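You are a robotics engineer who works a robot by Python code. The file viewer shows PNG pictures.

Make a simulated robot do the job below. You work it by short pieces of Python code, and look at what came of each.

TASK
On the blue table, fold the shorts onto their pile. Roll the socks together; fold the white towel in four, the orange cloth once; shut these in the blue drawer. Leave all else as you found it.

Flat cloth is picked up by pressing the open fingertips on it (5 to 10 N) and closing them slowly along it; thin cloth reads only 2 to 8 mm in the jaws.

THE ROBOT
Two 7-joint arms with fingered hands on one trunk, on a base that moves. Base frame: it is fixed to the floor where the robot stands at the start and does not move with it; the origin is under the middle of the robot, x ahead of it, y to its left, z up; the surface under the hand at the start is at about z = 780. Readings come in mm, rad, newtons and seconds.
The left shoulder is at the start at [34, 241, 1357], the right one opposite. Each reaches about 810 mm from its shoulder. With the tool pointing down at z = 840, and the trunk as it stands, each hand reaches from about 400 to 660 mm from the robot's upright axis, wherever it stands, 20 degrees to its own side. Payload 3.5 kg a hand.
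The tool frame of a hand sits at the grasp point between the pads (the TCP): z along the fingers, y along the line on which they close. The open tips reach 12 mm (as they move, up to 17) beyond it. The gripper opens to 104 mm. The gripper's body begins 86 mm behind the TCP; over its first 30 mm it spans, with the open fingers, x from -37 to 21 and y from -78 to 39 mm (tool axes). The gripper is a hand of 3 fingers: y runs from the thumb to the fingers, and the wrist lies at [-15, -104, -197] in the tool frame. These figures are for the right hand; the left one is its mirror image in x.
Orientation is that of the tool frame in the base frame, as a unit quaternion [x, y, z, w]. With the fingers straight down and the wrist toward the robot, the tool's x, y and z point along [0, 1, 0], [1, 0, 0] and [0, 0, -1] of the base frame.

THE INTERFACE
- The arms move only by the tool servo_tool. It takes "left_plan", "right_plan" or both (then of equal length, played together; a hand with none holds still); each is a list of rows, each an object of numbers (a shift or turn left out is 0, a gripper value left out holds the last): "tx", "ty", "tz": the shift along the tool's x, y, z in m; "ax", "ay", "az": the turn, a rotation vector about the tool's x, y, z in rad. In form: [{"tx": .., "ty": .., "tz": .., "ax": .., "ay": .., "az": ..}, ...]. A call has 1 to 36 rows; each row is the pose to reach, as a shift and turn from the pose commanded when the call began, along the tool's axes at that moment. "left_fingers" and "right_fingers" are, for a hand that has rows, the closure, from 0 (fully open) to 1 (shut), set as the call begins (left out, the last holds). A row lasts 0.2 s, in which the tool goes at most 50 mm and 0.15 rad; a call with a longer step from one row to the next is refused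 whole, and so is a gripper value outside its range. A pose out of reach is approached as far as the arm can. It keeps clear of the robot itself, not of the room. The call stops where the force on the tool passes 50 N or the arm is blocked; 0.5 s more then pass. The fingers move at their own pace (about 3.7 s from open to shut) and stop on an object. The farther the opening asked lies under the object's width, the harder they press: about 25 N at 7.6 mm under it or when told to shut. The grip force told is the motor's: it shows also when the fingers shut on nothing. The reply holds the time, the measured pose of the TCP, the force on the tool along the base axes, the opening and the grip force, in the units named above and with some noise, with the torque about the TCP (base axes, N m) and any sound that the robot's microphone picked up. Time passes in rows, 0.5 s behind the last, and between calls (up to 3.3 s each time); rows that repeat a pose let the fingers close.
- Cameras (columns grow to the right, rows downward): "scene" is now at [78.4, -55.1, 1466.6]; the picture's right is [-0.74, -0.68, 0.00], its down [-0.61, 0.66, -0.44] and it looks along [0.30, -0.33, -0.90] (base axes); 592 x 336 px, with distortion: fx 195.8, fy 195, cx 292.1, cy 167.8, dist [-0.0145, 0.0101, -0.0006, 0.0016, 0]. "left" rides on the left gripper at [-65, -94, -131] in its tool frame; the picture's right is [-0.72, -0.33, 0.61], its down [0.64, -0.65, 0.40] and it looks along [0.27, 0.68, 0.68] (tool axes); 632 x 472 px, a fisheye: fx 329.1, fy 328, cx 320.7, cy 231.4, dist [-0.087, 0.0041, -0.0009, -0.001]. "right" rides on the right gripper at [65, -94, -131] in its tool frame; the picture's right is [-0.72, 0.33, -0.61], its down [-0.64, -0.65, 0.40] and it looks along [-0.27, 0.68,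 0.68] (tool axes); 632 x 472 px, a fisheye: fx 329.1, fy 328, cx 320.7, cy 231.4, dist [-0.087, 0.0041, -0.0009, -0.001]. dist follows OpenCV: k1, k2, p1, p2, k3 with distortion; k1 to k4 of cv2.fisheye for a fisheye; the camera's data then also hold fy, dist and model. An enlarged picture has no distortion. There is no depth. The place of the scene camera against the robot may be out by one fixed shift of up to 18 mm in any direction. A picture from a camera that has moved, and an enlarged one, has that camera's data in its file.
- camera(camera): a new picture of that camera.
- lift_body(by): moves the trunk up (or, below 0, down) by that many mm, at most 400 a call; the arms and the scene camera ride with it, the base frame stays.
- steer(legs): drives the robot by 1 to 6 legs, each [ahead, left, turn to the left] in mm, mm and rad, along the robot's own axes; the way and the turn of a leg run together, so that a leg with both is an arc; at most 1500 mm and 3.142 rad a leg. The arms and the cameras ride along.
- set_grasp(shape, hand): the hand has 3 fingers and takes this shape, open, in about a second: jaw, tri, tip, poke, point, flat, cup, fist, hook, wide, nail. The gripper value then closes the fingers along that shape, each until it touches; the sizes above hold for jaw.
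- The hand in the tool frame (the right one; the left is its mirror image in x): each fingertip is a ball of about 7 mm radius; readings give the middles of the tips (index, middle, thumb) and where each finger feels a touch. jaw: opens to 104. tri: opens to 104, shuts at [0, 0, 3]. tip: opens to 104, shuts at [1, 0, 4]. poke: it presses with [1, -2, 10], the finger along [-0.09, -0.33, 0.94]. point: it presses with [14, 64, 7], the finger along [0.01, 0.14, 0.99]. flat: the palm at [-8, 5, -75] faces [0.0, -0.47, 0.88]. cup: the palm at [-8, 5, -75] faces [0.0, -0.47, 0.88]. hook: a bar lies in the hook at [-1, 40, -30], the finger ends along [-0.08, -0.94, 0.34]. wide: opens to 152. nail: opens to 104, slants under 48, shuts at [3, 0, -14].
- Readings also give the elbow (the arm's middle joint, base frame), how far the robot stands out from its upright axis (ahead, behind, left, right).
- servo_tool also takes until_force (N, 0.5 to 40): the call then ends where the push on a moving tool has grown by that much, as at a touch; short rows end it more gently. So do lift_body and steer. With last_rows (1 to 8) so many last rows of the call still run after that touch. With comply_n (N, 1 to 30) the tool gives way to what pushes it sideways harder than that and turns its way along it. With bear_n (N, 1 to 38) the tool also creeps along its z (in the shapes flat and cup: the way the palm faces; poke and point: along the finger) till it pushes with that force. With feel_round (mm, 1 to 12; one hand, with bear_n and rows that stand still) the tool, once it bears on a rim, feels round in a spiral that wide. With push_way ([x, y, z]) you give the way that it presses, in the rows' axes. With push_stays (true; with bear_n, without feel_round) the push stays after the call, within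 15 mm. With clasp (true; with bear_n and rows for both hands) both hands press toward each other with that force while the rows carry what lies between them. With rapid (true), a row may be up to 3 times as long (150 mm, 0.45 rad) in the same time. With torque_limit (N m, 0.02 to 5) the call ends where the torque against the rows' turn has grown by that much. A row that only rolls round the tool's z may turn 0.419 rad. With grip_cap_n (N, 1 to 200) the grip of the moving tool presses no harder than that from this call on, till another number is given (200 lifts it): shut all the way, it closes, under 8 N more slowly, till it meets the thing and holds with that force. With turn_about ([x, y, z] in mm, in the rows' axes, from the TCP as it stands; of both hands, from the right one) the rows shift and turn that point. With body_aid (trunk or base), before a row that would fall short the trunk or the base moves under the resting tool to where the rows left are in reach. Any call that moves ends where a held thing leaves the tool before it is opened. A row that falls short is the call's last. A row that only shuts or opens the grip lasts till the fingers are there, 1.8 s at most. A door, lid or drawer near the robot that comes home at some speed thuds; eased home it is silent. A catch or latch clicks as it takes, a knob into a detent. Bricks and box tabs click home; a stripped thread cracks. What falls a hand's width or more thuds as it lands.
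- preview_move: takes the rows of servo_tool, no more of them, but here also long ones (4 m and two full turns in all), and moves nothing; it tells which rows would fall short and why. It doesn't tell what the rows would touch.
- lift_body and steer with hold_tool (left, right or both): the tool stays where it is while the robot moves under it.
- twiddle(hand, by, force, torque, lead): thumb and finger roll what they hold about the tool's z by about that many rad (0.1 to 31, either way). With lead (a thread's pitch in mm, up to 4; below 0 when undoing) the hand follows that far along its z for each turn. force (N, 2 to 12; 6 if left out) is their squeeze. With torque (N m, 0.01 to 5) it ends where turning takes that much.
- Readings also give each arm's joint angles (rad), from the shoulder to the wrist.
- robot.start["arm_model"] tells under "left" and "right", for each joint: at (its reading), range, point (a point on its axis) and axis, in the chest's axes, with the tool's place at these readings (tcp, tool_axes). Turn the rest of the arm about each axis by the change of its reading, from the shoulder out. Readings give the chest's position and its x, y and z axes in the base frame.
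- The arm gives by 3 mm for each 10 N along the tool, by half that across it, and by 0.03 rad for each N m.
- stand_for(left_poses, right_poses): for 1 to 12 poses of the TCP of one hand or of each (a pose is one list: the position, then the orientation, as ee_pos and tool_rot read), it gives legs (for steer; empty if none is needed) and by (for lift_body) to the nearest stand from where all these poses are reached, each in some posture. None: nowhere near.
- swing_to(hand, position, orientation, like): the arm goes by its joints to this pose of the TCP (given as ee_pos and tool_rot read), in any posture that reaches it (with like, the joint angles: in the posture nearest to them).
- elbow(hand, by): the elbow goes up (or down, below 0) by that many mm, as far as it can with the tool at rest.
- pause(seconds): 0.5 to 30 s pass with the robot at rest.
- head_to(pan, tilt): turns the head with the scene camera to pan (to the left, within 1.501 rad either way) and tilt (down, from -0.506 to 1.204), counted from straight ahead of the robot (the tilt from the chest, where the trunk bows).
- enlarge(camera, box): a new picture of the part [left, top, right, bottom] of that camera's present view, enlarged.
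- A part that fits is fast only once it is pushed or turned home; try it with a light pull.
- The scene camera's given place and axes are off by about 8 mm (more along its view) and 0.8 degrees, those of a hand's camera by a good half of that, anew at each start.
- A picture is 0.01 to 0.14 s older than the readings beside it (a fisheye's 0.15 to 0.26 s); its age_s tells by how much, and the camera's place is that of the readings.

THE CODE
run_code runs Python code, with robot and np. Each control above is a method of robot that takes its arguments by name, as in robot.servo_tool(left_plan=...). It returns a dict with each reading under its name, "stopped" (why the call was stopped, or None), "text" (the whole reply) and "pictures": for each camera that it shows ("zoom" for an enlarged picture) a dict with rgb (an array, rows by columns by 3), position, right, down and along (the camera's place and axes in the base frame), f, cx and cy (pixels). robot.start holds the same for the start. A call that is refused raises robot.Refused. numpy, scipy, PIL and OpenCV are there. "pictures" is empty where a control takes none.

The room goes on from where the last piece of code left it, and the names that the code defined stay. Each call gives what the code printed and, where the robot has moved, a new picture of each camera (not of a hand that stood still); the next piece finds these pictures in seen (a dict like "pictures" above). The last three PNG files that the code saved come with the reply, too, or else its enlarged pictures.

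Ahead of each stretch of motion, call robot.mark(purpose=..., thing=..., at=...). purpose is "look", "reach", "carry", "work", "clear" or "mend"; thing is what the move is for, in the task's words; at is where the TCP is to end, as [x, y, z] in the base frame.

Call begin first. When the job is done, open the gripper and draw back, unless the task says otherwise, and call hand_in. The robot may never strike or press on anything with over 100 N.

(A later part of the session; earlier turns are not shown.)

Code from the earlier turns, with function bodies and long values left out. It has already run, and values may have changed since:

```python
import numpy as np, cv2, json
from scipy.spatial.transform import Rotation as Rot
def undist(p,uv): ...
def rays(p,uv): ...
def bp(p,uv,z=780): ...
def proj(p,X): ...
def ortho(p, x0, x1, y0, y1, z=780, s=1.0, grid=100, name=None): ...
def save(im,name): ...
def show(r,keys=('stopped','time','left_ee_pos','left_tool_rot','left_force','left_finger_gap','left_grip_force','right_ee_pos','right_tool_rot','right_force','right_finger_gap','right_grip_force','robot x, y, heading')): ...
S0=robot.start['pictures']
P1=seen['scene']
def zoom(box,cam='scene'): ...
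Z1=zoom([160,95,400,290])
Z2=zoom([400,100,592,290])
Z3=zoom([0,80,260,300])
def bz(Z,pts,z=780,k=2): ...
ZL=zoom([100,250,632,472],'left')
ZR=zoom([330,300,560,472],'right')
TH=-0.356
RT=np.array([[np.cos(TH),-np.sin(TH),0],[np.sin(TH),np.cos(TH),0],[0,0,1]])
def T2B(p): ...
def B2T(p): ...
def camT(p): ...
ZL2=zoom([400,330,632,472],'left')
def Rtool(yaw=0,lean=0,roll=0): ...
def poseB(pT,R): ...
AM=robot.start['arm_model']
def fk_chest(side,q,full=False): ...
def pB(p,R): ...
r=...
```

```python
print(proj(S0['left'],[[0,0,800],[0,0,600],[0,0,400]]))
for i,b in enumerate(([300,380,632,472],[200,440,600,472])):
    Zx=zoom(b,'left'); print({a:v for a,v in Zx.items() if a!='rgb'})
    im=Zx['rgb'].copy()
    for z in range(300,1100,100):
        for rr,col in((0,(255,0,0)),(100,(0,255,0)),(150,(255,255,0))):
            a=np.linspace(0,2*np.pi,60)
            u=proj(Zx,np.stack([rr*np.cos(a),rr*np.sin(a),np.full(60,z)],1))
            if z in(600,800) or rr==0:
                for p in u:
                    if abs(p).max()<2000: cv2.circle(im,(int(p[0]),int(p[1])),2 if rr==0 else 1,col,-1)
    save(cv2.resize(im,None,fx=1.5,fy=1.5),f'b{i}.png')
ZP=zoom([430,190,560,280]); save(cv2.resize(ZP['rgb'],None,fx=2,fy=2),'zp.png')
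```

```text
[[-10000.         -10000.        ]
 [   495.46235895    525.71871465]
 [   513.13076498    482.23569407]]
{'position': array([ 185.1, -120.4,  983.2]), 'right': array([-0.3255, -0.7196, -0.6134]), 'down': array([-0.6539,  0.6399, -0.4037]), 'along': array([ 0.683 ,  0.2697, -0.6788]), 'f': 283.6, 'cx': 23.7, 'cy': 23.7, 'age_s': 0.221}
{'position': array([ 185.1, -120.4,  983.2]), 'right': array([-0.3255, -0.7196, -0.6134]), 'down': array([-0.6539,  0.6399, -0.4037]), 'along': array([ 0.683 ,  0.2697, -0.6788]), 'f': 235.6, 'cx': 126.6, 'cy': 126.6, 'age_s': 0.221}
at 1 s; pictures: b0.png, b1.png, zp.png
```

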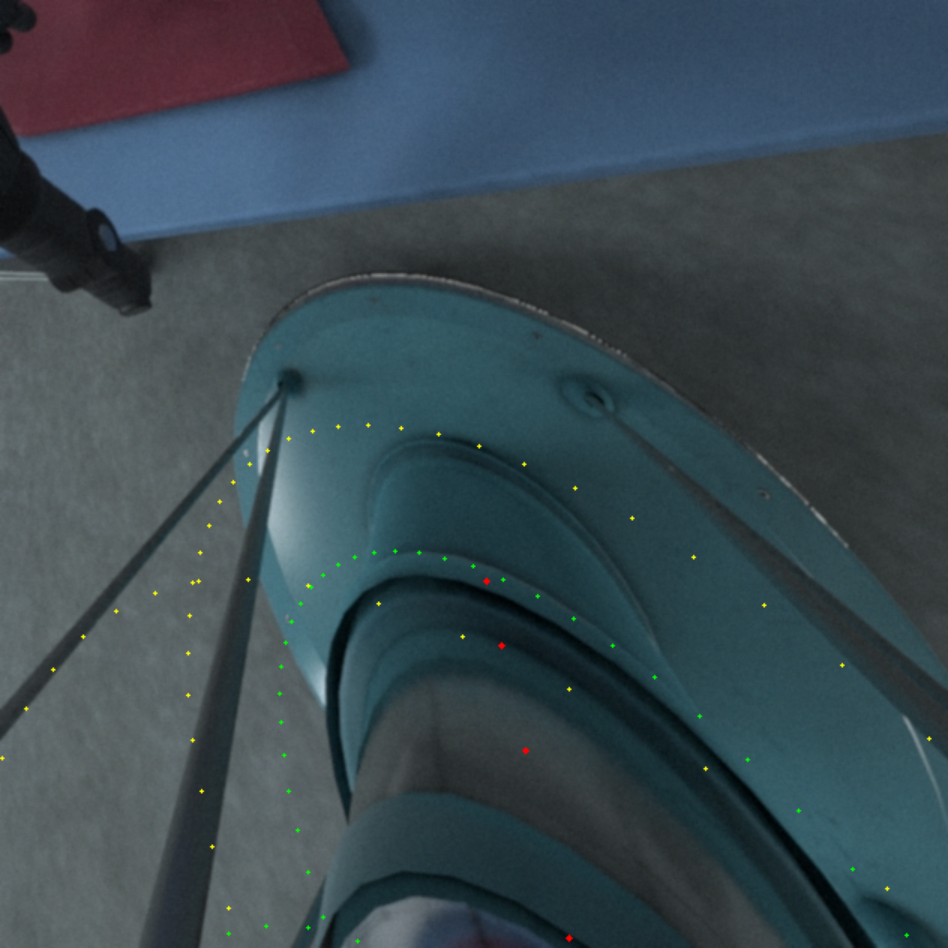

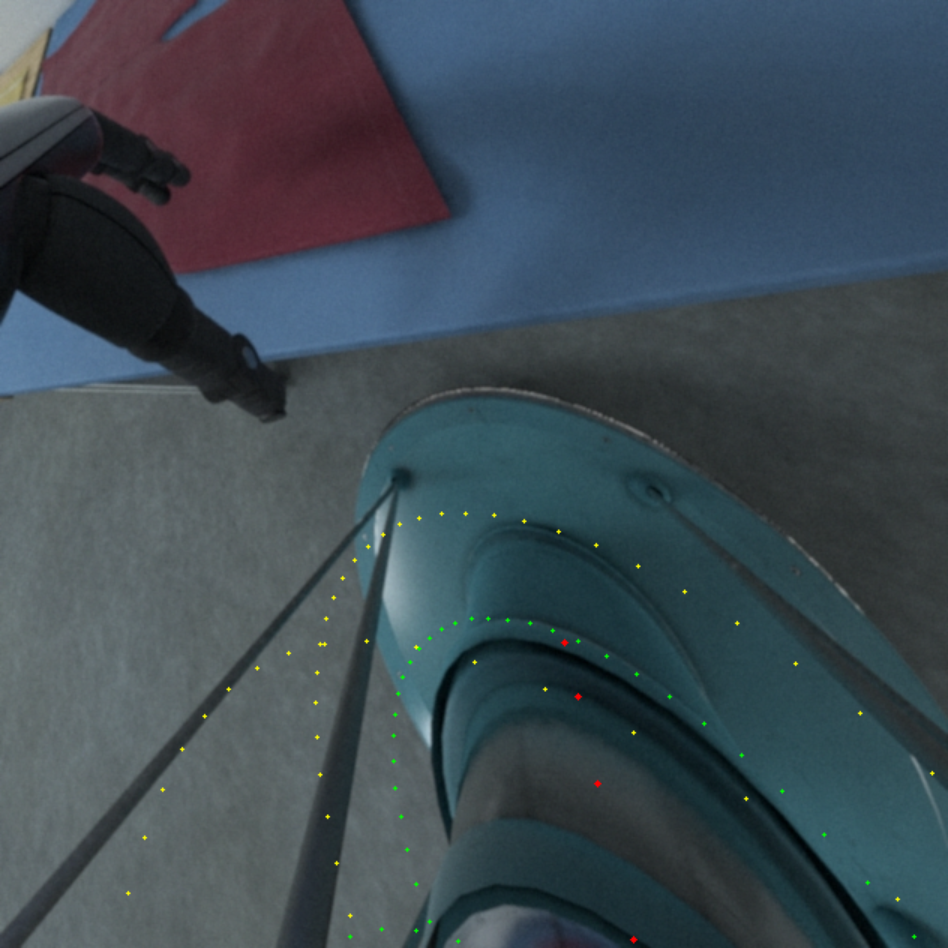

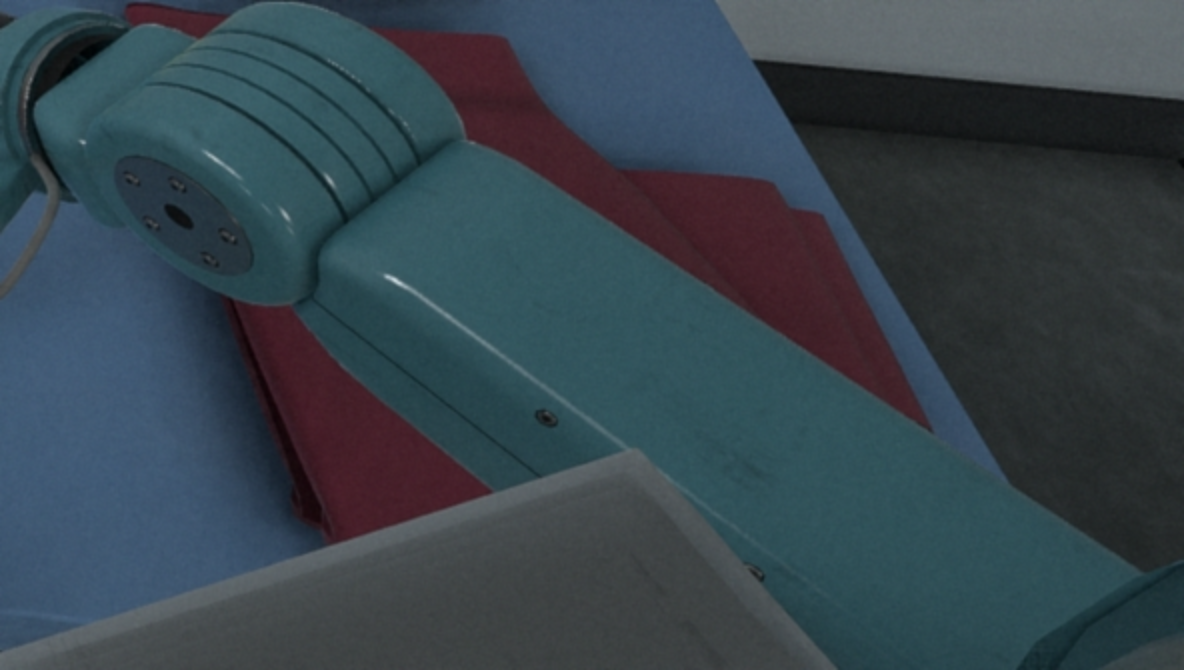

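```python
for i,b in enumerate(([410,112,500,162],[415,145,505,195],[322,112,432,204])):
    Zx=zoom(b); save(cv2.resize(Zx['rgb'],None,fx=2,fy=2,interpolation=cv2.INTER_CUBIC),f'b{i}.png')
```

```text
at 1 s; pictures: b0.png, b1.png, b2.png
```

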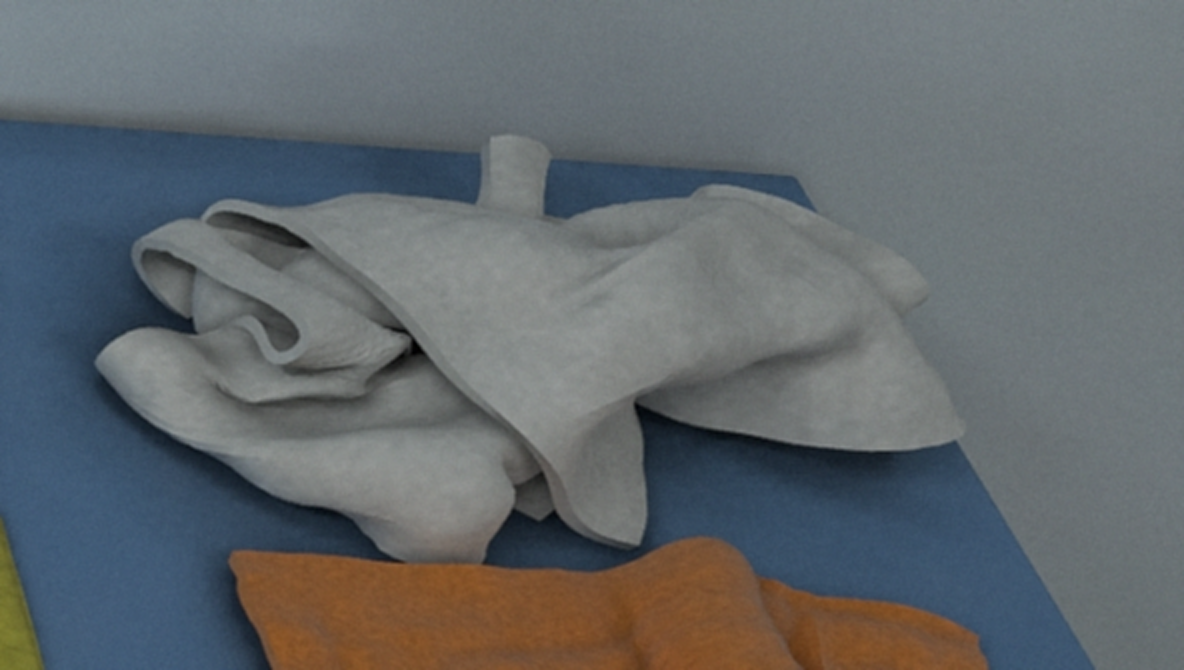

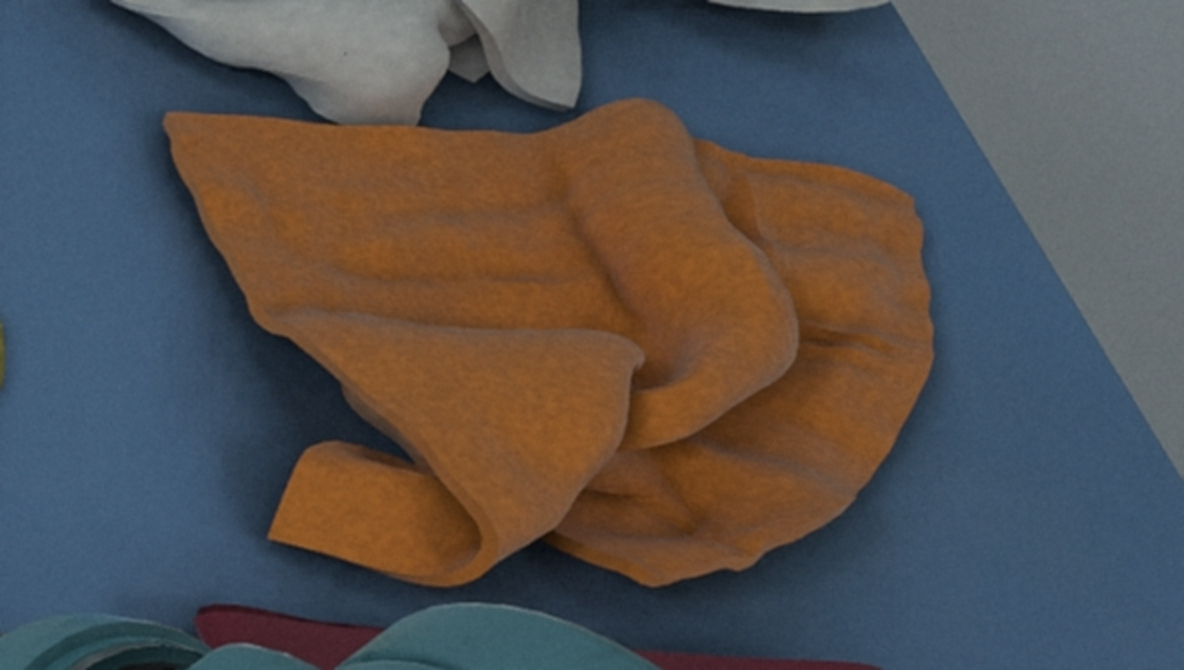

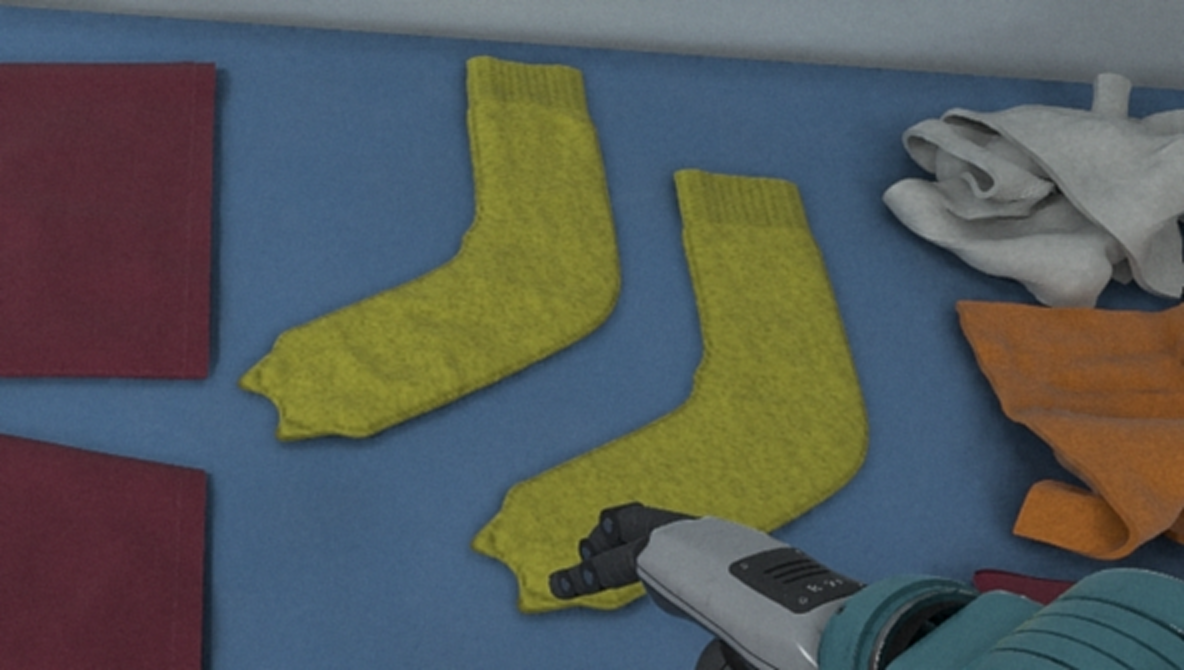

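```python
from scipy.interpolate import PchipInterpolator, CubicSpline
cur=dict(robot.start)
def upd(r):
    for k,v in r.items():
        if k not in('pictures',): cur[k]=v
    return r
def pose(sd):
    return B2T(cur[sd+'_ee_pos']), RT.T@Rot.from_quat(cur[sd+'_tool_rot']).as_matrix()
def ypr(R):
    M=R@np.array([[0,1,0],[1,0,0],[0,0,-1.]]).T
    e=Rot.from_matrix(M).as_euler('ZYX'); return np.array([e[0],-e[1],e[2]])
def baseT():
    b=cur['robot x, y, heading']; p=B2T([b[0],b[1],0]); return np.array([p[0],p[1],b[2]-TH])
def st(r=None):
    if r is not None and r.get('stopped'): print('STOPPED:',r['stopped'])
    if r is not None:
        for ln in r['text'].split('\n'):
            k=ln.split(':')[0]
            if k not in robot.start or 'sound' in ln: print('  >>',ln)
    for sd in('left','right'):
        p,R=pose(sd)
        print(sd[0],p.round(1),'ypr',ypr(R).round(2),'F',B2T(cur[sd+'_force']).round(1),'gap',cur[sd+'_finger_gap'],'grip',cur[sd+'_grip_force'],'elb',B2T(cur[sd+'_elbow']).round(0))
    print('base',baseT().round(3),'chest',B2T(cur['chest position']).round(0),'t',cur['time'])
def W(x,y,z,yaw=0,lean=0,roll=0): return (np.array([x,y,z],float),Rtool(yaw,lean,roll))
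def plan(L=None,R=None,v=35,w=0.12,ease=True,n=None,start=None):
    hs={k:x for k,x in(('left',L),('right',R)) if x is not None}
    seq={k:[(start or {}).get(k,pose(k))]+list(x) for k,x in hs.items()}
    m=len(next(iter(seq.values())))
    d=np.zeros(m-1)
    for k,s in seq.items():
        assert len(s)==m
        for i in range(m-1):
            d[i]=max(d[i],np.linalg.norm(s[i+1][0]-s[i][0])/v,Rot.from_matrix(s[i][1].T@s[i+1][1]).magnitude()/w,1e-3)
    t=np.r_[0,np.cumsum(d)]
    N=n or max(1,int(np.ceil(t[-1]+(2 if ease and t[-1]>1 else 0))))
    while True:
        if ease and N>=4:
            sp=np.ones(N); sp[0]=sp[-1]=0.35; sp[1]=sp[-2]=0.75
        else: sp=np.ones(N)
        tt=np.cumsum(sp)/sp.sum()*t[-1]
        out={};ok=True
        for k,s in seq.items():
            p0,R0=s[0]
            P=PchipInterpolator(t,np.array([a[0] for a in s]))(tt)
            rv=[np.zeros(3)]
            for a in s[1:]:
                x=Rot.from_matrix(R0.T@a[1]).as_rotvec()
                if np.linalg.norm(x)>1e-6:
                    y=x*(1-2*np.pi/np.linalg.norm(x))
                    if np.linalg.norm(y-rv[-1])<np.linalg.norm(x-rv[-1]): x=y
                rv.append(x)
            A=PchipInterpolator(t,np.array(rv))(tt)
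            D=(P-p0)@R0
            if np.linalg.norm(np.diff(np.vstack([np.zeros(3),D]),axis=0),axis=1).max()>49.5: ok=False
            rr=Rot.from_rotvec(np.vstack([np.zeros(3),A]))
            if (rr[:-1].inv()*rr[1:]).magnitude().max()>0.148: ok=False
            out[k+'_plan']=[dict(tx=float(a[0]/1e3),ty=float(a[1]/1e3),tz=float(a[2]/1e3),ax=float(b[0]),ay=float(b[1]),az=float(b[2])) for a,b in zip(D,A)]
        if ok: return out
        N+=1
def prev(L=None,R=None,**k):
    pl=plan(L,R,**k); r=robot.preview_move(**pl); print(len(next(iter(pl.values()))),'rows:',r['text']); return r
def move(L=None,R=None,lf=None,rf=None,v=35,w=0.12,ease=True,n=None,hold=0,quiet=False,**kw):
    pl=plan(L,R,v=v,w=w,ease=ease,n=n)
    for k in pl: pl[k]=pl[k]+[pl[k][-1]]*hold
    if lf is not None: kw['left_fingers']=float(lf)
    if rf is not None: kw['right_fingers']=float(rf)
    r=upd(robot.servo_tool(**pl,**kw))
    if not quiet or r['stopped']: st(r)
    return r
def mark(purpose,thing,atT): robot.mark(purpose=purpose,thing=thing,at=[float(x) for x in T2B(atT).round(1)])
def leg(X,Y,h):
    b=baseT(); dth=h-b[2]; c,s=np.cos(b[2]),np.sin(b[2])
    dx=c*(X-b[0])+s*(Y-b[1]); dy=-s*(X-b[0])+c*(Y-b[1])
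    if abs(dth)>1e-4:
        V=np.array([[np.sin(dth),-(1-np.cos(dth))],[1-np.cos(dth),np.sin(dth)]])/dth
        dx,dy=np.linalg.solve(V,[dx,dy])
    return [float(dx),float(dy),float(dth)]
def drive(X,Y,h,**kw):
    r=upd(robot.steer(legs=[leg(X,Y,h)],**kw)); st(r); return r
def cam(c='scene'): return camT(robot.camera(camera=c)['pictures'][c])
def zoomT(box,c='scene'): return camT(zoom(box,c))
def big(Z,name,k=2): save(cv2.resize(Z['rgb'],None,fx=k,fy=k,interpolation=cv2.INTER_CUBIC),name)
upd(r if 'left_ee_pos' in r else {})
st()
ortho(camT(P1),200,1050,-900,520,s=0.95,name='o1.png')
mark('reach','the shorts',[320,-45,850])
r=drive(-170,180,0)
```

```text
l [280.3  44.8 852. ] ypr [ 0.36 -0.    0.  ] F [0. 0. 0.] gap 103.7 grip 0.1 elb [ -24.  217. 1056.]
r [ 414.7 -243.8  877. ] ypr [ 0.36 -0.   -0.  ] F [0. 0. 0.] gap 103.7 grip 0.1 elb [  92. -434. 1150.]
base [1.64  4.771 0.356] chest [  13.    5. 1357.] t 0.0
l [107.8 118.3 852.2] ypr [-0. -0. -0.] F [ 0.  -0.3 -0.4] gap 103.7 grip 0.1 elb [ -95.  394. 1057.]
r [ 132.2 -199.   877.3] ypr [ 0.  0. -0.] F [-0.4 -0.8 -0.3] gap 103.7 grip 0.0 elb [-236. -265. 1150.]
base [-1.71140e+02  1.72467e+02 -1.00000e-03] chest [-157.  175. 1357.] t 4.1
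at 4 s; pictures: scene, right, left, o1.png
```

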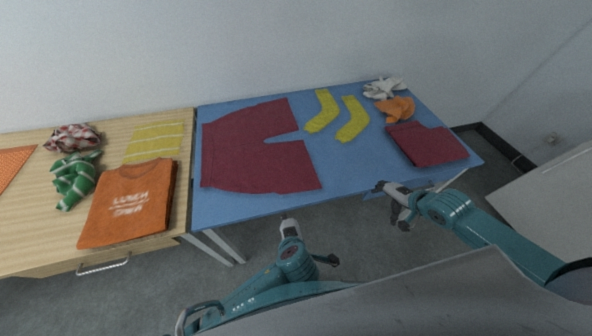

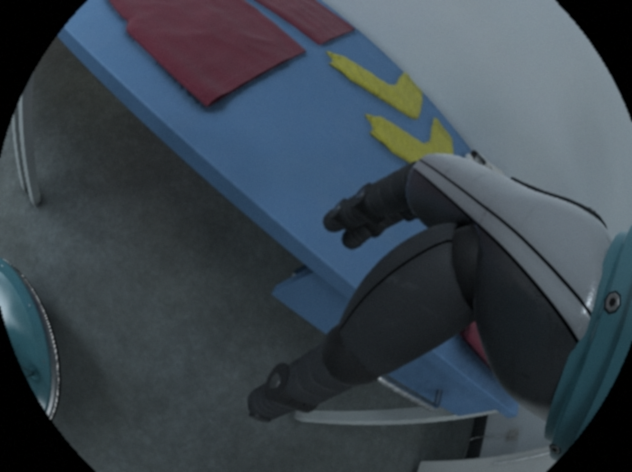

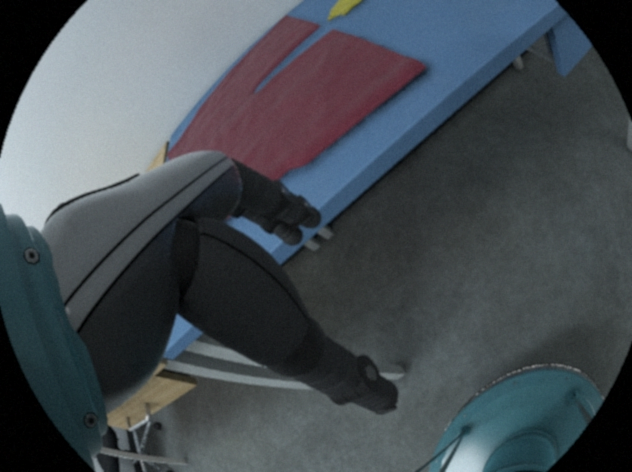

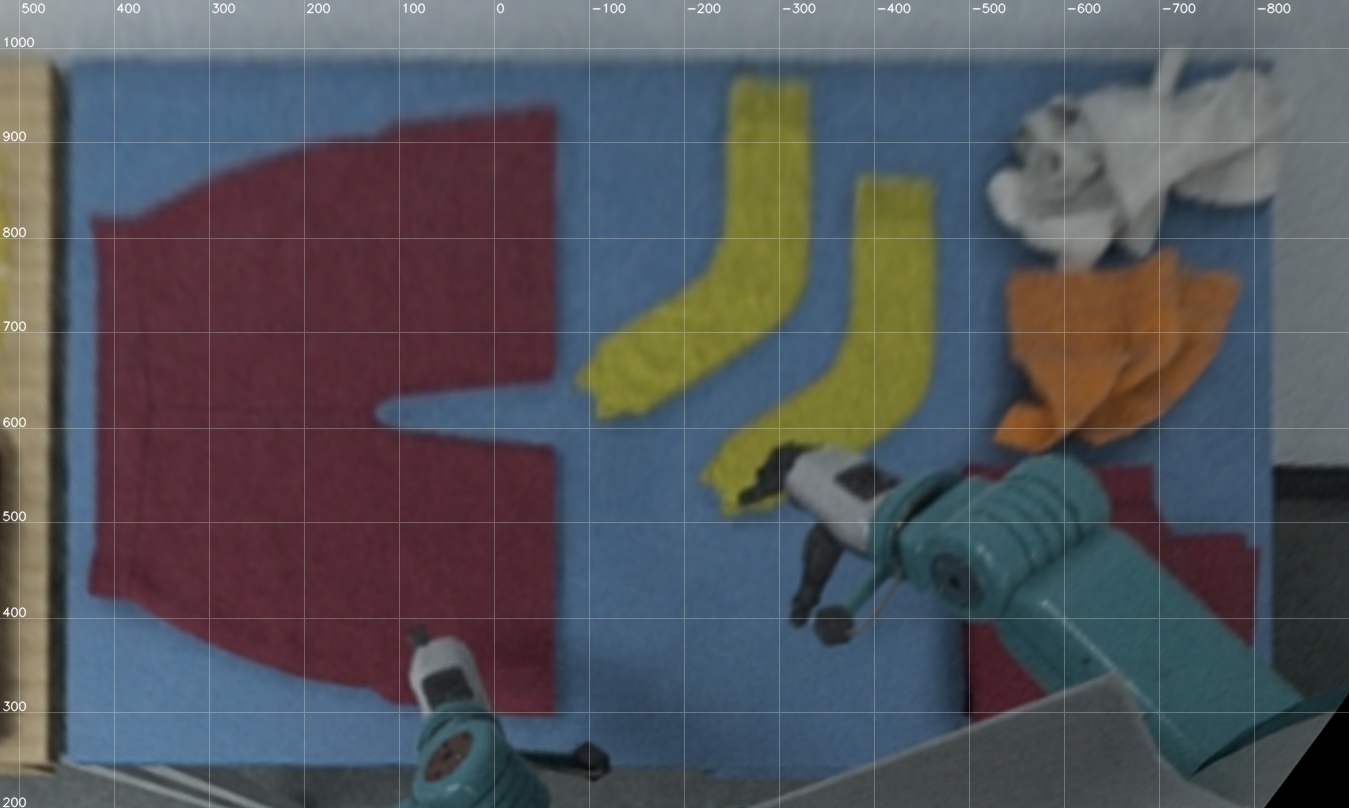

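```python
np.set_printoptions(suppress=True,linewidth=150)
P2=camT(seen['scene'])
ZP=zoomT([375,105,495,175]); big(ZP,'b0.png')
ZD=zoomT([340,140,520,240]); big(ZD,'b1.png')
ZS=zoomT([185,85,345,215])
o=ortho(ZS,200,1020,-150,520,s=1.1)
o2=ortho(ZP,200,1020,-900,-400,s=1.1,z=805)
save(np.hstack([o,o2]),'o1.png')
```

```text
at 4 s; pictures: b0.png, b1.png, o1.png
```

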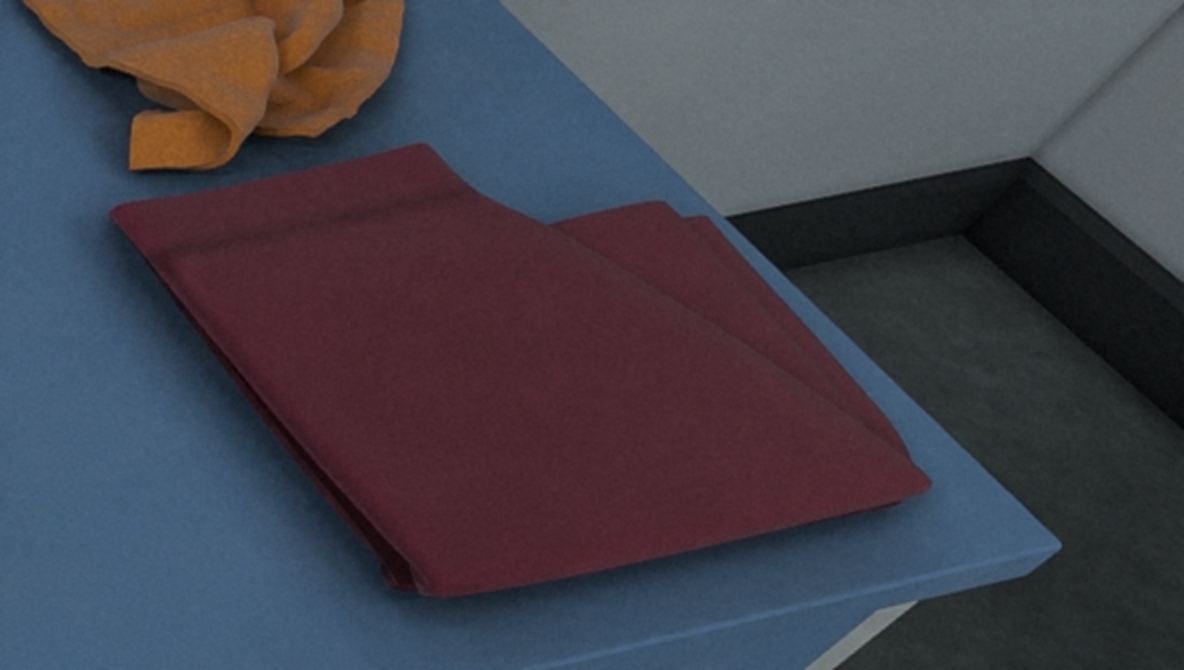

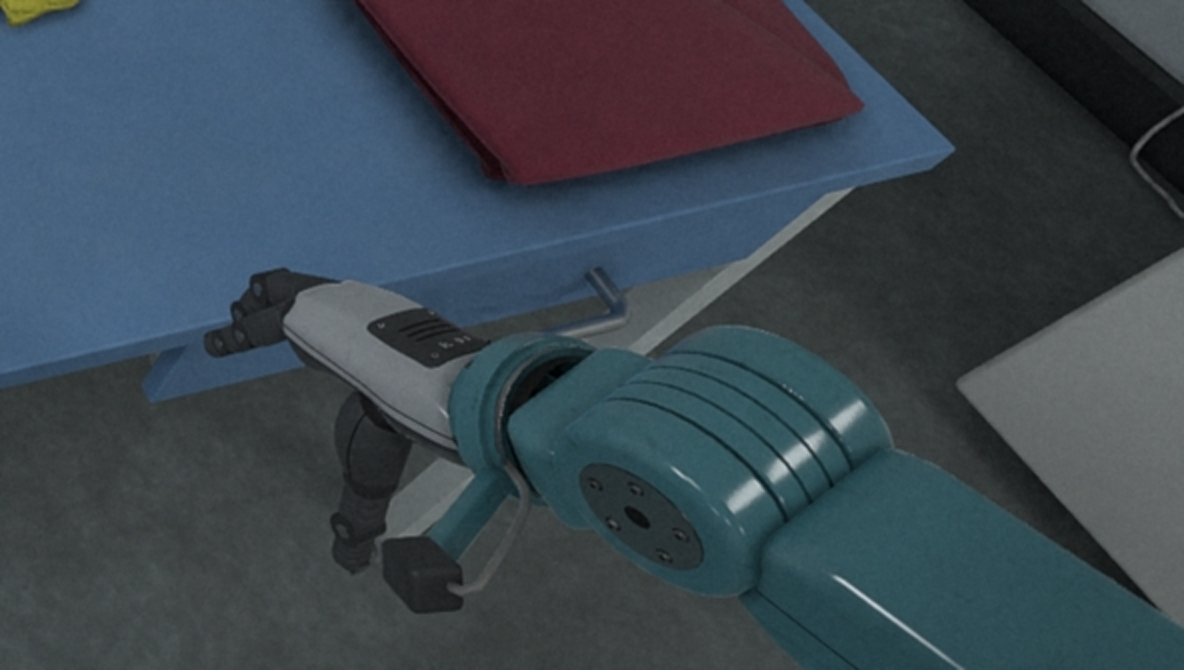

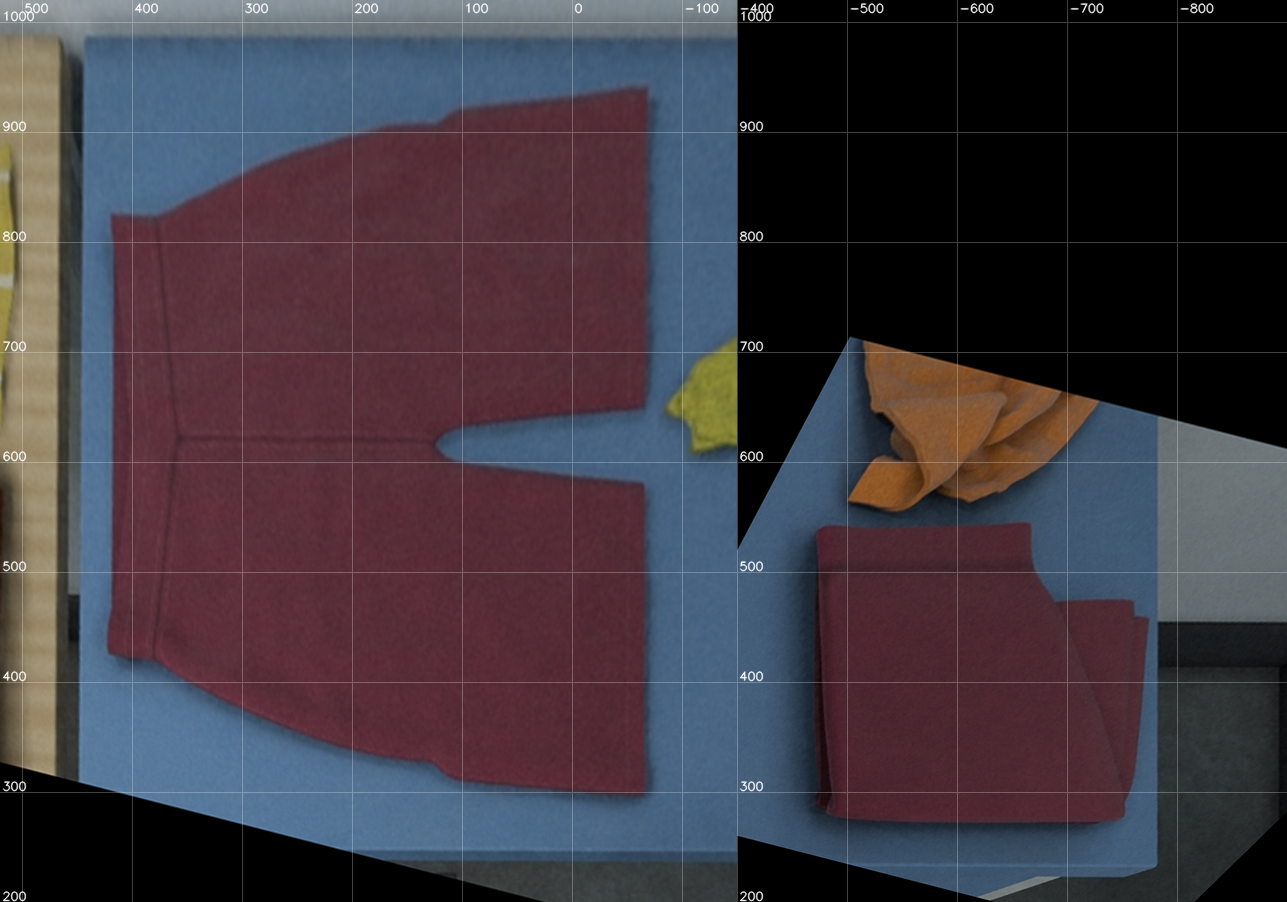

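```python
mark('reach','the shorts',[334,-42,790])
L=[W(450,397,900)];R=[W(325,-42,900)]
prev(L,R,v=45)
r=move(L,R,lf=0.5,rf=0.5,v=45)
r=upd(robot.lift_body(by=-250,hold_tool='both')); st(r)
print(cur['chest axes'],cur['stands out'],cur['left_fingertips'],cur['right_fingertips'],cur['left_joint angles'],cur['right_joint angles'])
```

```text
12 rows: every row is in reach
left fingertips at the last pose, as now bent (base frame): [[612.0, 189.0, 897.0], [619.0, 205.0, 896.0], [505.0, 236.0, 898.0]]
right fingertips at the last pose, as now bent (base frame): [[347.0, -168.0, 896.0], [342.0, -184.0, 895.0], [235.0, -133.0, 897.0]]
  >> left joints allow a turn about the tool's z of: [0.524, -0.873]
  >> right joints allow a turn about the tool's z of: [2.094, -1.92]
l [449.2 397.6 900.6] ypr [-0. -0. -0.] F [-0.2 -0.4 -0.2] gap 50.9 grip 0.1 elb [  83.  491. 1161.]
r [325.2 -42.  899.4] ypr [-0.  0. -0.] F [-0.1 -0.   0.6] gap 51.7 grip 0.1 elb [ -45. -144. 1079.]
base [-171.467  172.772   -0.001] chest [-157.  175. 1357.] t 7.0
l [449.4 397.2 902. ] ypr [-0.  0. -0.] F [ 0.  -0.1 -0.2] gap 50.9 grip 0.1 elb [152. 562. 962.]
r [324.6 -42.4 900.5] ypr [-0.  0. -0.] F [ 0.2 -0.2  0.5] gap 51.7 grip 0.0 elb [  96. -188.  885.]
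base [-171.467  172.772   -0.001] chest [ -92.  175. 1109.] t 11.2
[[0.9135, -0.3431, -0.2184], [0.3516, 0.9362, 0.0], [0.2045, -0.0768, 0.9759]] [690.0, 240.0, 460.0, 430.0] [[-6.4, 33.0, 3.9], [11.1, 32.9, 4.2], [0.0, -33.8, 2.8]] [[5.5, 33.1, 3.1], [-10.8, 34.1, 3.9], [0.5, -34.0, 3.0]] [1.134, 0.567, -0.623, 1.751, 0.614, -1.628, 0.62] [0.777, 0.447, -0.311, 2.288, 0.435, -2.012, 0.572]
at 11 s; pictures: scene, right, left
```

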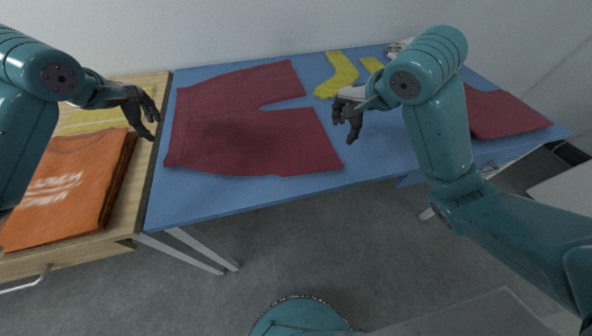

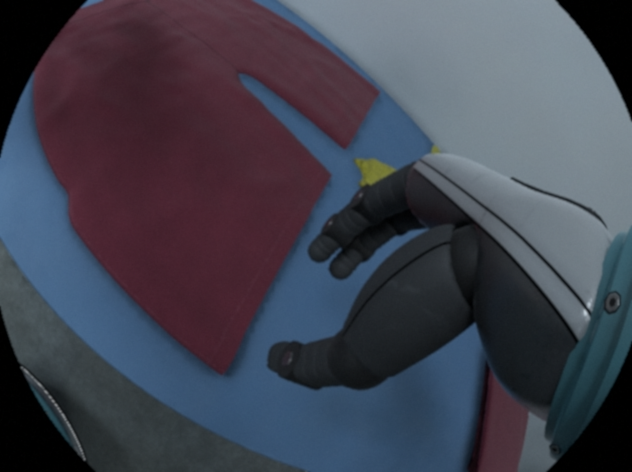

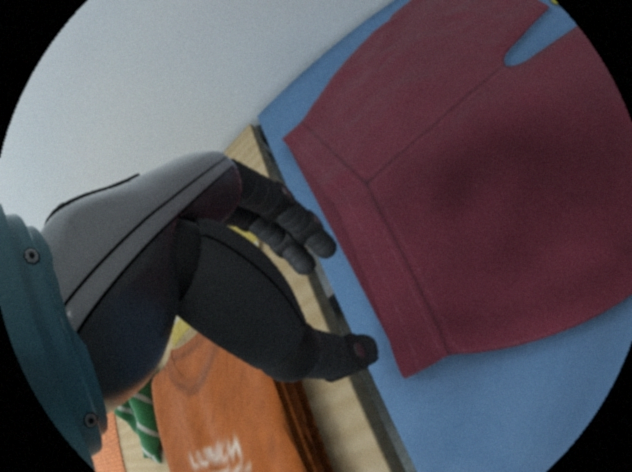

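```python
PR=camT(seen['right']); PL=camT(seen['left'])
print('right cam hem corner',bp(PR,[[225,374],[331,177]],783).round(0))
print('left cam waist corner',bp(PL,[[404,377],[448,355],[286,138]],783).round(0))
r=upd(robot.head_to(pan=0.0,tilt=0.62))
print(cur['head pan, tilt'])
```

```text
right cam hem corner [[290. -58. 783.]
 [570. -56. 783.]]
left cam waist corner [[418. 424. 783.]
 [413. 383. 783.]
 [822. 412. 783.]]
[-0.002, 0.62]
at 12 s; pictures: scene
```

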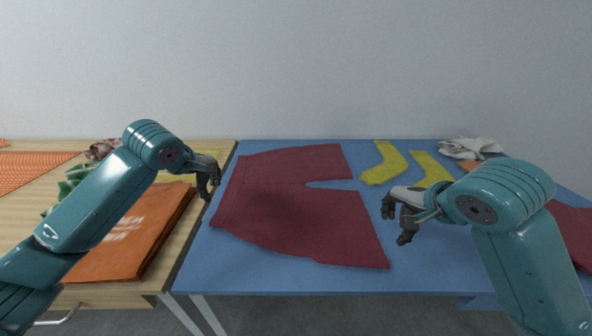

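```python
r=move([W(453,400,812)],[W(328,-37,812)],v=30)
def bear(sides,N=8,rows=6,close=None,**kw):
    a={s+'_plan':[{}]*rows for s in sides}
    a={k:[dict(tz=0.0) for _ in v] for k,v in a.items()}
    if close is not None:
        for s in sides: a[s+'_fingers']=float(close)
    r=upd(robot.servo_tool(**a,bear_n=N,**kw)); st(r); return r
r=bear(['left','right'],8,rows=10)
print(r['text'])
```

```text
>> left joints allow a turn about the tool's z of: [1.745, -2.094]
  >> right joints allow a turn about the tool's z of: [0.524, -4.014]
l [453.  400.3 811.7] ypr [ 0.01 -0.    0.  ] F [-0.6 -0.2 -0.1] gap 50.9 grip 0.1 elb [126. 562. 925.]
r [328.1 -36.8 811.8] ypr [-0.  0. -0.] F [-0.2 -0.5  0.7] gap 51.7 grip 0.0 elb [  44. -209.  863.]
base [-171.467  172.772   -0.001] chest [ -91.  175. 1107.] t 13.9
  >> left_mean force: [-0.62, 0.3, 3.97]
  >> right_mean force: [0.14, -0.18, 3.84]
  >> left joints allow a turn about the tool's z of: [1.745, -1.92]
  >> right joints allow a turn about the tool's z of: [1.222, -3.84]
l [454.1 400.1 793.7] ypr [ 0.01  0.01 -0.  ] F [-1.2  0.6  8.5] gap 51.7 grip 0.0 elb [120. 560. 918.]
r [328.4 -36.7 793.5] ypr [-0.    0.01  0.  ] F [ 1.3 -0.6  8.4] gap 51.7 grip 0.1 elb [  32. -210.  858.]
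base [-171.467  172.772   -0.001] chest [ -92.  175. 1107.] t 16.6
time: 16.6
left_ee_pos: [565.1, 216.7, 793.7]
left_tool_rot: [0.82, 0.573, 0.003, 0.006]
left_force: [-0.9, 1.0, 8.5]
left_mean force: [-0.62, 0.3, 3.97]
left_ft_torque: [0.01, -0.21, 0.05]
left_finger_gap: 51.7
left_grip_force: 0.0
left_shape: jaw
left_fingertips: [[-5.9, 32.0, 3.5], [10.7, 32.2, 3.6], [0.0, -33.8, 2.8]]
left_joint angles: [0.937, 0.564, -0.67, 1.66, 0.48, -1.361, 0.632]
left_elbow: [308.0, 483.0, 918.0]
right_ee_pos: [295.0, -148.8, 793.5]
right_tool_rot: [0.822, 0.57, 0.005, 0.004]
right_force: [1.0, -1.0, 8.4]
right_mean force: [0.14, -0.18, 3.84]
right_ft_torque: [-0.13, -0.14, 0.02]
right_finger_gap: 51.7
right_grip_force: 0.1
right_shape: jaw
right_fingertips: [[5.5, 33.1, 3.1], [-10.8, 34.1, 3.9], [0.5, -34.0, 3.0]]
right_joint angles: [0.529, 0.534, -0.431, 2.194, 0.298, -1.625, 0.632]
right_elbow: [-43.0, -208.0, 858.0]
left joints allow a turn about the tool's z of: [1.745, -1.92]
right joints allow a turn about the tool's z of: [1.222, -3.84]
trunk travel left (down, up): [-201.0, 553.0]
robot x, y, heading: [-100.5, 221.7, -0.357]
stands out: [690.0, 240.0, 460.0, 460.0]
chest position: [-25.6, 195.8, 1107.4]
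chest axes: [[0.9135, -0.3431, -0.2189], [0.3516, 0.9362, 0.0], [0.2049, -0.077, 0.9758]]
head pan, tilt: [-0.002, 0.62]
at 17 s; pictures: scene, right, left
```

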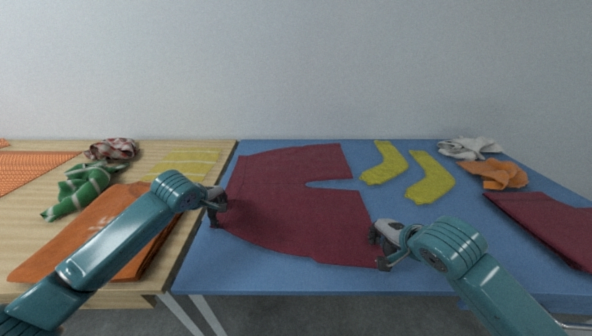

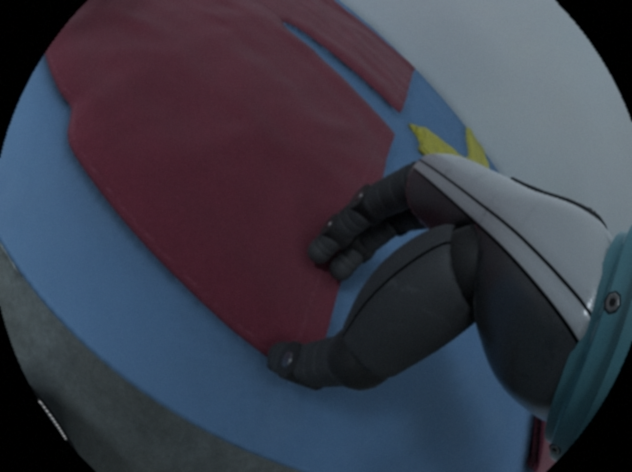

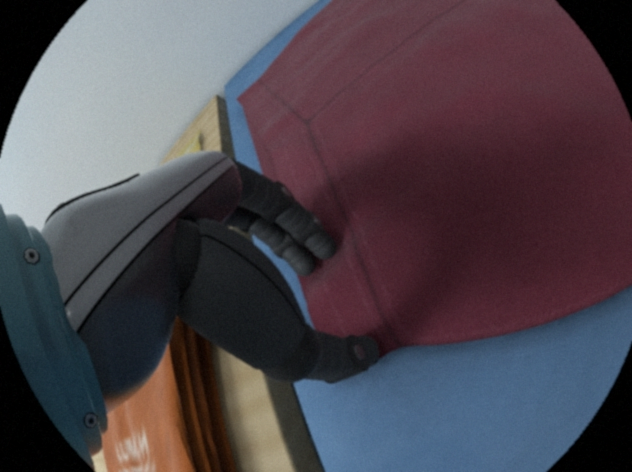

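```python
r=bear(['left','right'],8,rows=11,close=1.0)
print(cur['left_fingertips'],cur['right_fingertips'])
def handzoom(sd,name=None,k=1.2):
    box=[230,200,400,400] if sd=='right' else [240,200,410,400]
    Z=zoomT(box,sd)
    if name: big(Z,name,k)
    return Z
def both(name='h.png'):
    save(np.hstack([handzoom('left')['rgb'],handzoom('right')['rgb']]),name)
both()
```

```text
>> left_mean force: [-0.91, -0.44, 7.97]
  >> right_mean force: [0.28, 1.64, 7.55]
  >> left joints allow a turn about the tool's z of: [1.745, -1.92]
  >> right joints allow a turn about the tool's z of: [1.222, -3.84]
l [453.7 399.2 794.6] ypr [ 0.    0.01 -0.  ] F [-1.  -0.6  8.2] gap 0.0 grip 23.9 elb [121. 560. 918.]
r [328.2 -35.6 792.9] ypr [0.   0.   0.01] F [0.  1.9 7.7] gap 3.8 grip 25.2 elb [  33. -209.  857.]
base [-171.467  172.772   -0.001] chest [ -92.  175. 1107.] t 21.3
[[-6.2, 4.2, 4.4], [9.9, 3.5, 2.8], [-1.3, -12.3, 3.1]] [[1.4, 9.2, 3.1], [-10.4, 4.9, 2.5], [0.7, -5.5, 1.1]]
at 21 s; pictures: scene, right, left, h.png
```

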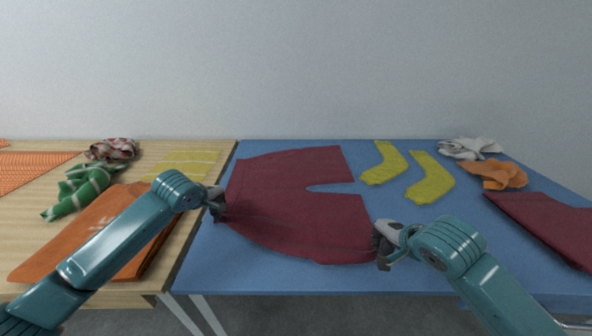

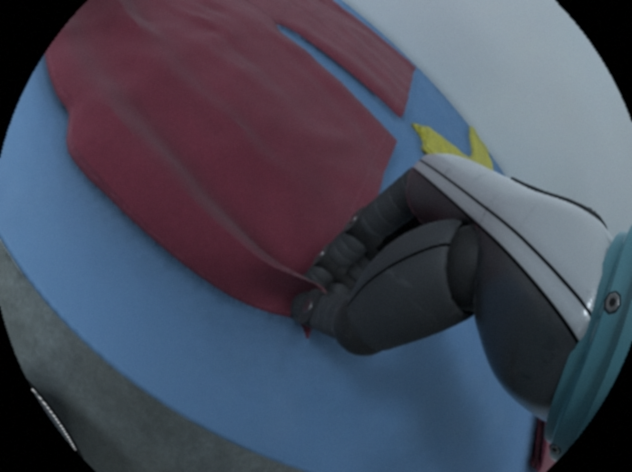

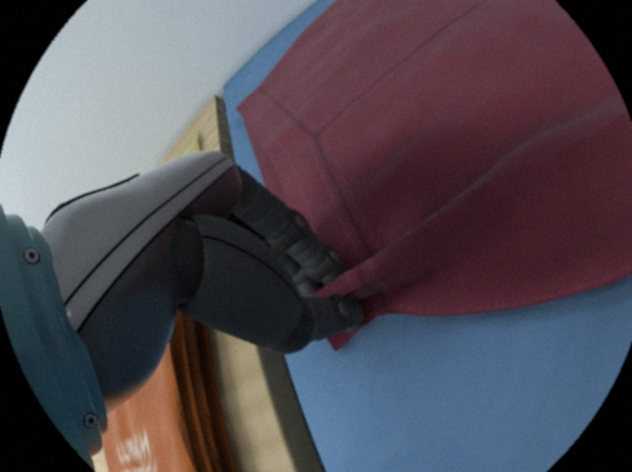

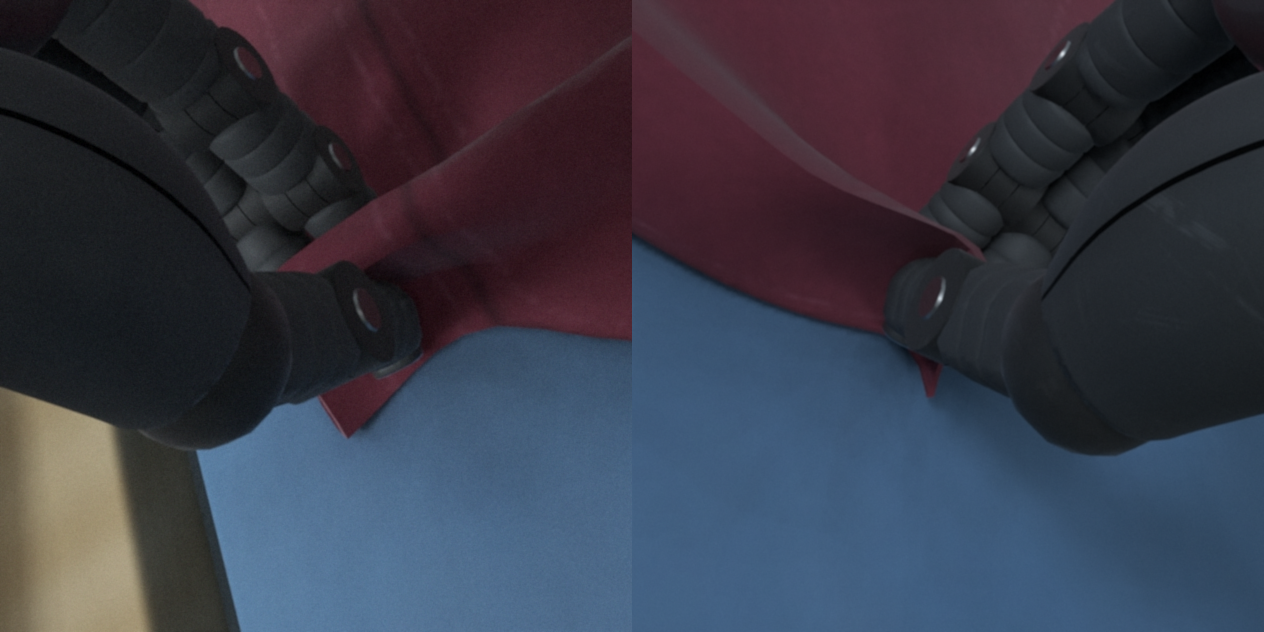

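```python
for d,ln in((80,0),(110,0),(110,-0.2),(140,-0.3)):
    print(d,ln); prev([W(448,399,825),W(453-d,399,830,0,ln)],[W(322,-36,825),W(328-d,-36,835,0,ln)])
ortho(zoomT([190,130,410,280]),200,1020,-150,520,s=1.1,name='o1.png');
```

```text
80 0
6 rows: right hand would fall short: row 6 (row 6: joint 4 at its end (1 is at the shoulder); short by 6.0 mm and 0.0 rad; the last pose is in reach with the trunk moved by 50.0 mm; with body_aid the robot looks for a place from which the rows are in reach)
left fingertips at the last pose, as now bent (base frame): [[491.0, 238.0, 821.0], [496.0, 253.0, 822.0], [477.0, 248.0, 822.0]]
right fingertips at the last pose, as now bent (base frame): [[230.0, -123.0, 828.0], [221.0, -134.0, 829.0], [215.0, -119.0, 830.0]]
110 0
6 rows: right hand would fall short: row 5, 6 (row 5: joint 4 at its end (1 is at the shoulder); short by 18.0 mm and 0.0 rad; the last pose is in reach with the trunk moved by 50.0 mm; with body_aid the robot looks for a place from which the rows are in reach)
left fingertips at the last pose, as now bent (base frame): [[462.0, 248.0, 821.0], [468.0, 263.0, 823.0], [449.0, 258.0, 823.0]]
right fingertips at the last pose, as now bent (base frame): [[202.0, -113.0, 828.0], [193.0, -123.0, 829.0], [187.0, -108.0, 830.0]]
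110 -0.2
6 rows: every row is in reach
left fingertips at the last pose, as now bent (base frame): [[462.0, 248.0, 821.0], [467.0, 263.0, 822.0], [449.0, 258.0, 825.0]]
right fingertips at the last pose, as now bent (base frame): [[201.0, -112.0, 826.0], [192.0, -123.0, 828.0], [187.0, -108.0, 831.0]]
140 -0.3
7 rows: right hand would fall short: row 7 (row 7: joint 4, 6 at its end (1 is at the shoulder); short by 16.0 mm and 0.035 rad; the last pose is in reach with the trunk moved by 50.0 mm; with body_aid the robot looks for a place from which the rows are in reach)
left fingertips at the last pose, as now bent (base frame): [[433.0, 259.0, 821.0], [439.0, 274.0, 822.0], [421.0, 268.0, 826.0]]
right fingertips at the last pose, as now bent (base frame): [[172.0, -102.0, 826.0], [164.0, -112.0, 828.0], [159.0, -98.0, 832.0]]
at 21 s; pictures: scene, o1.png
```

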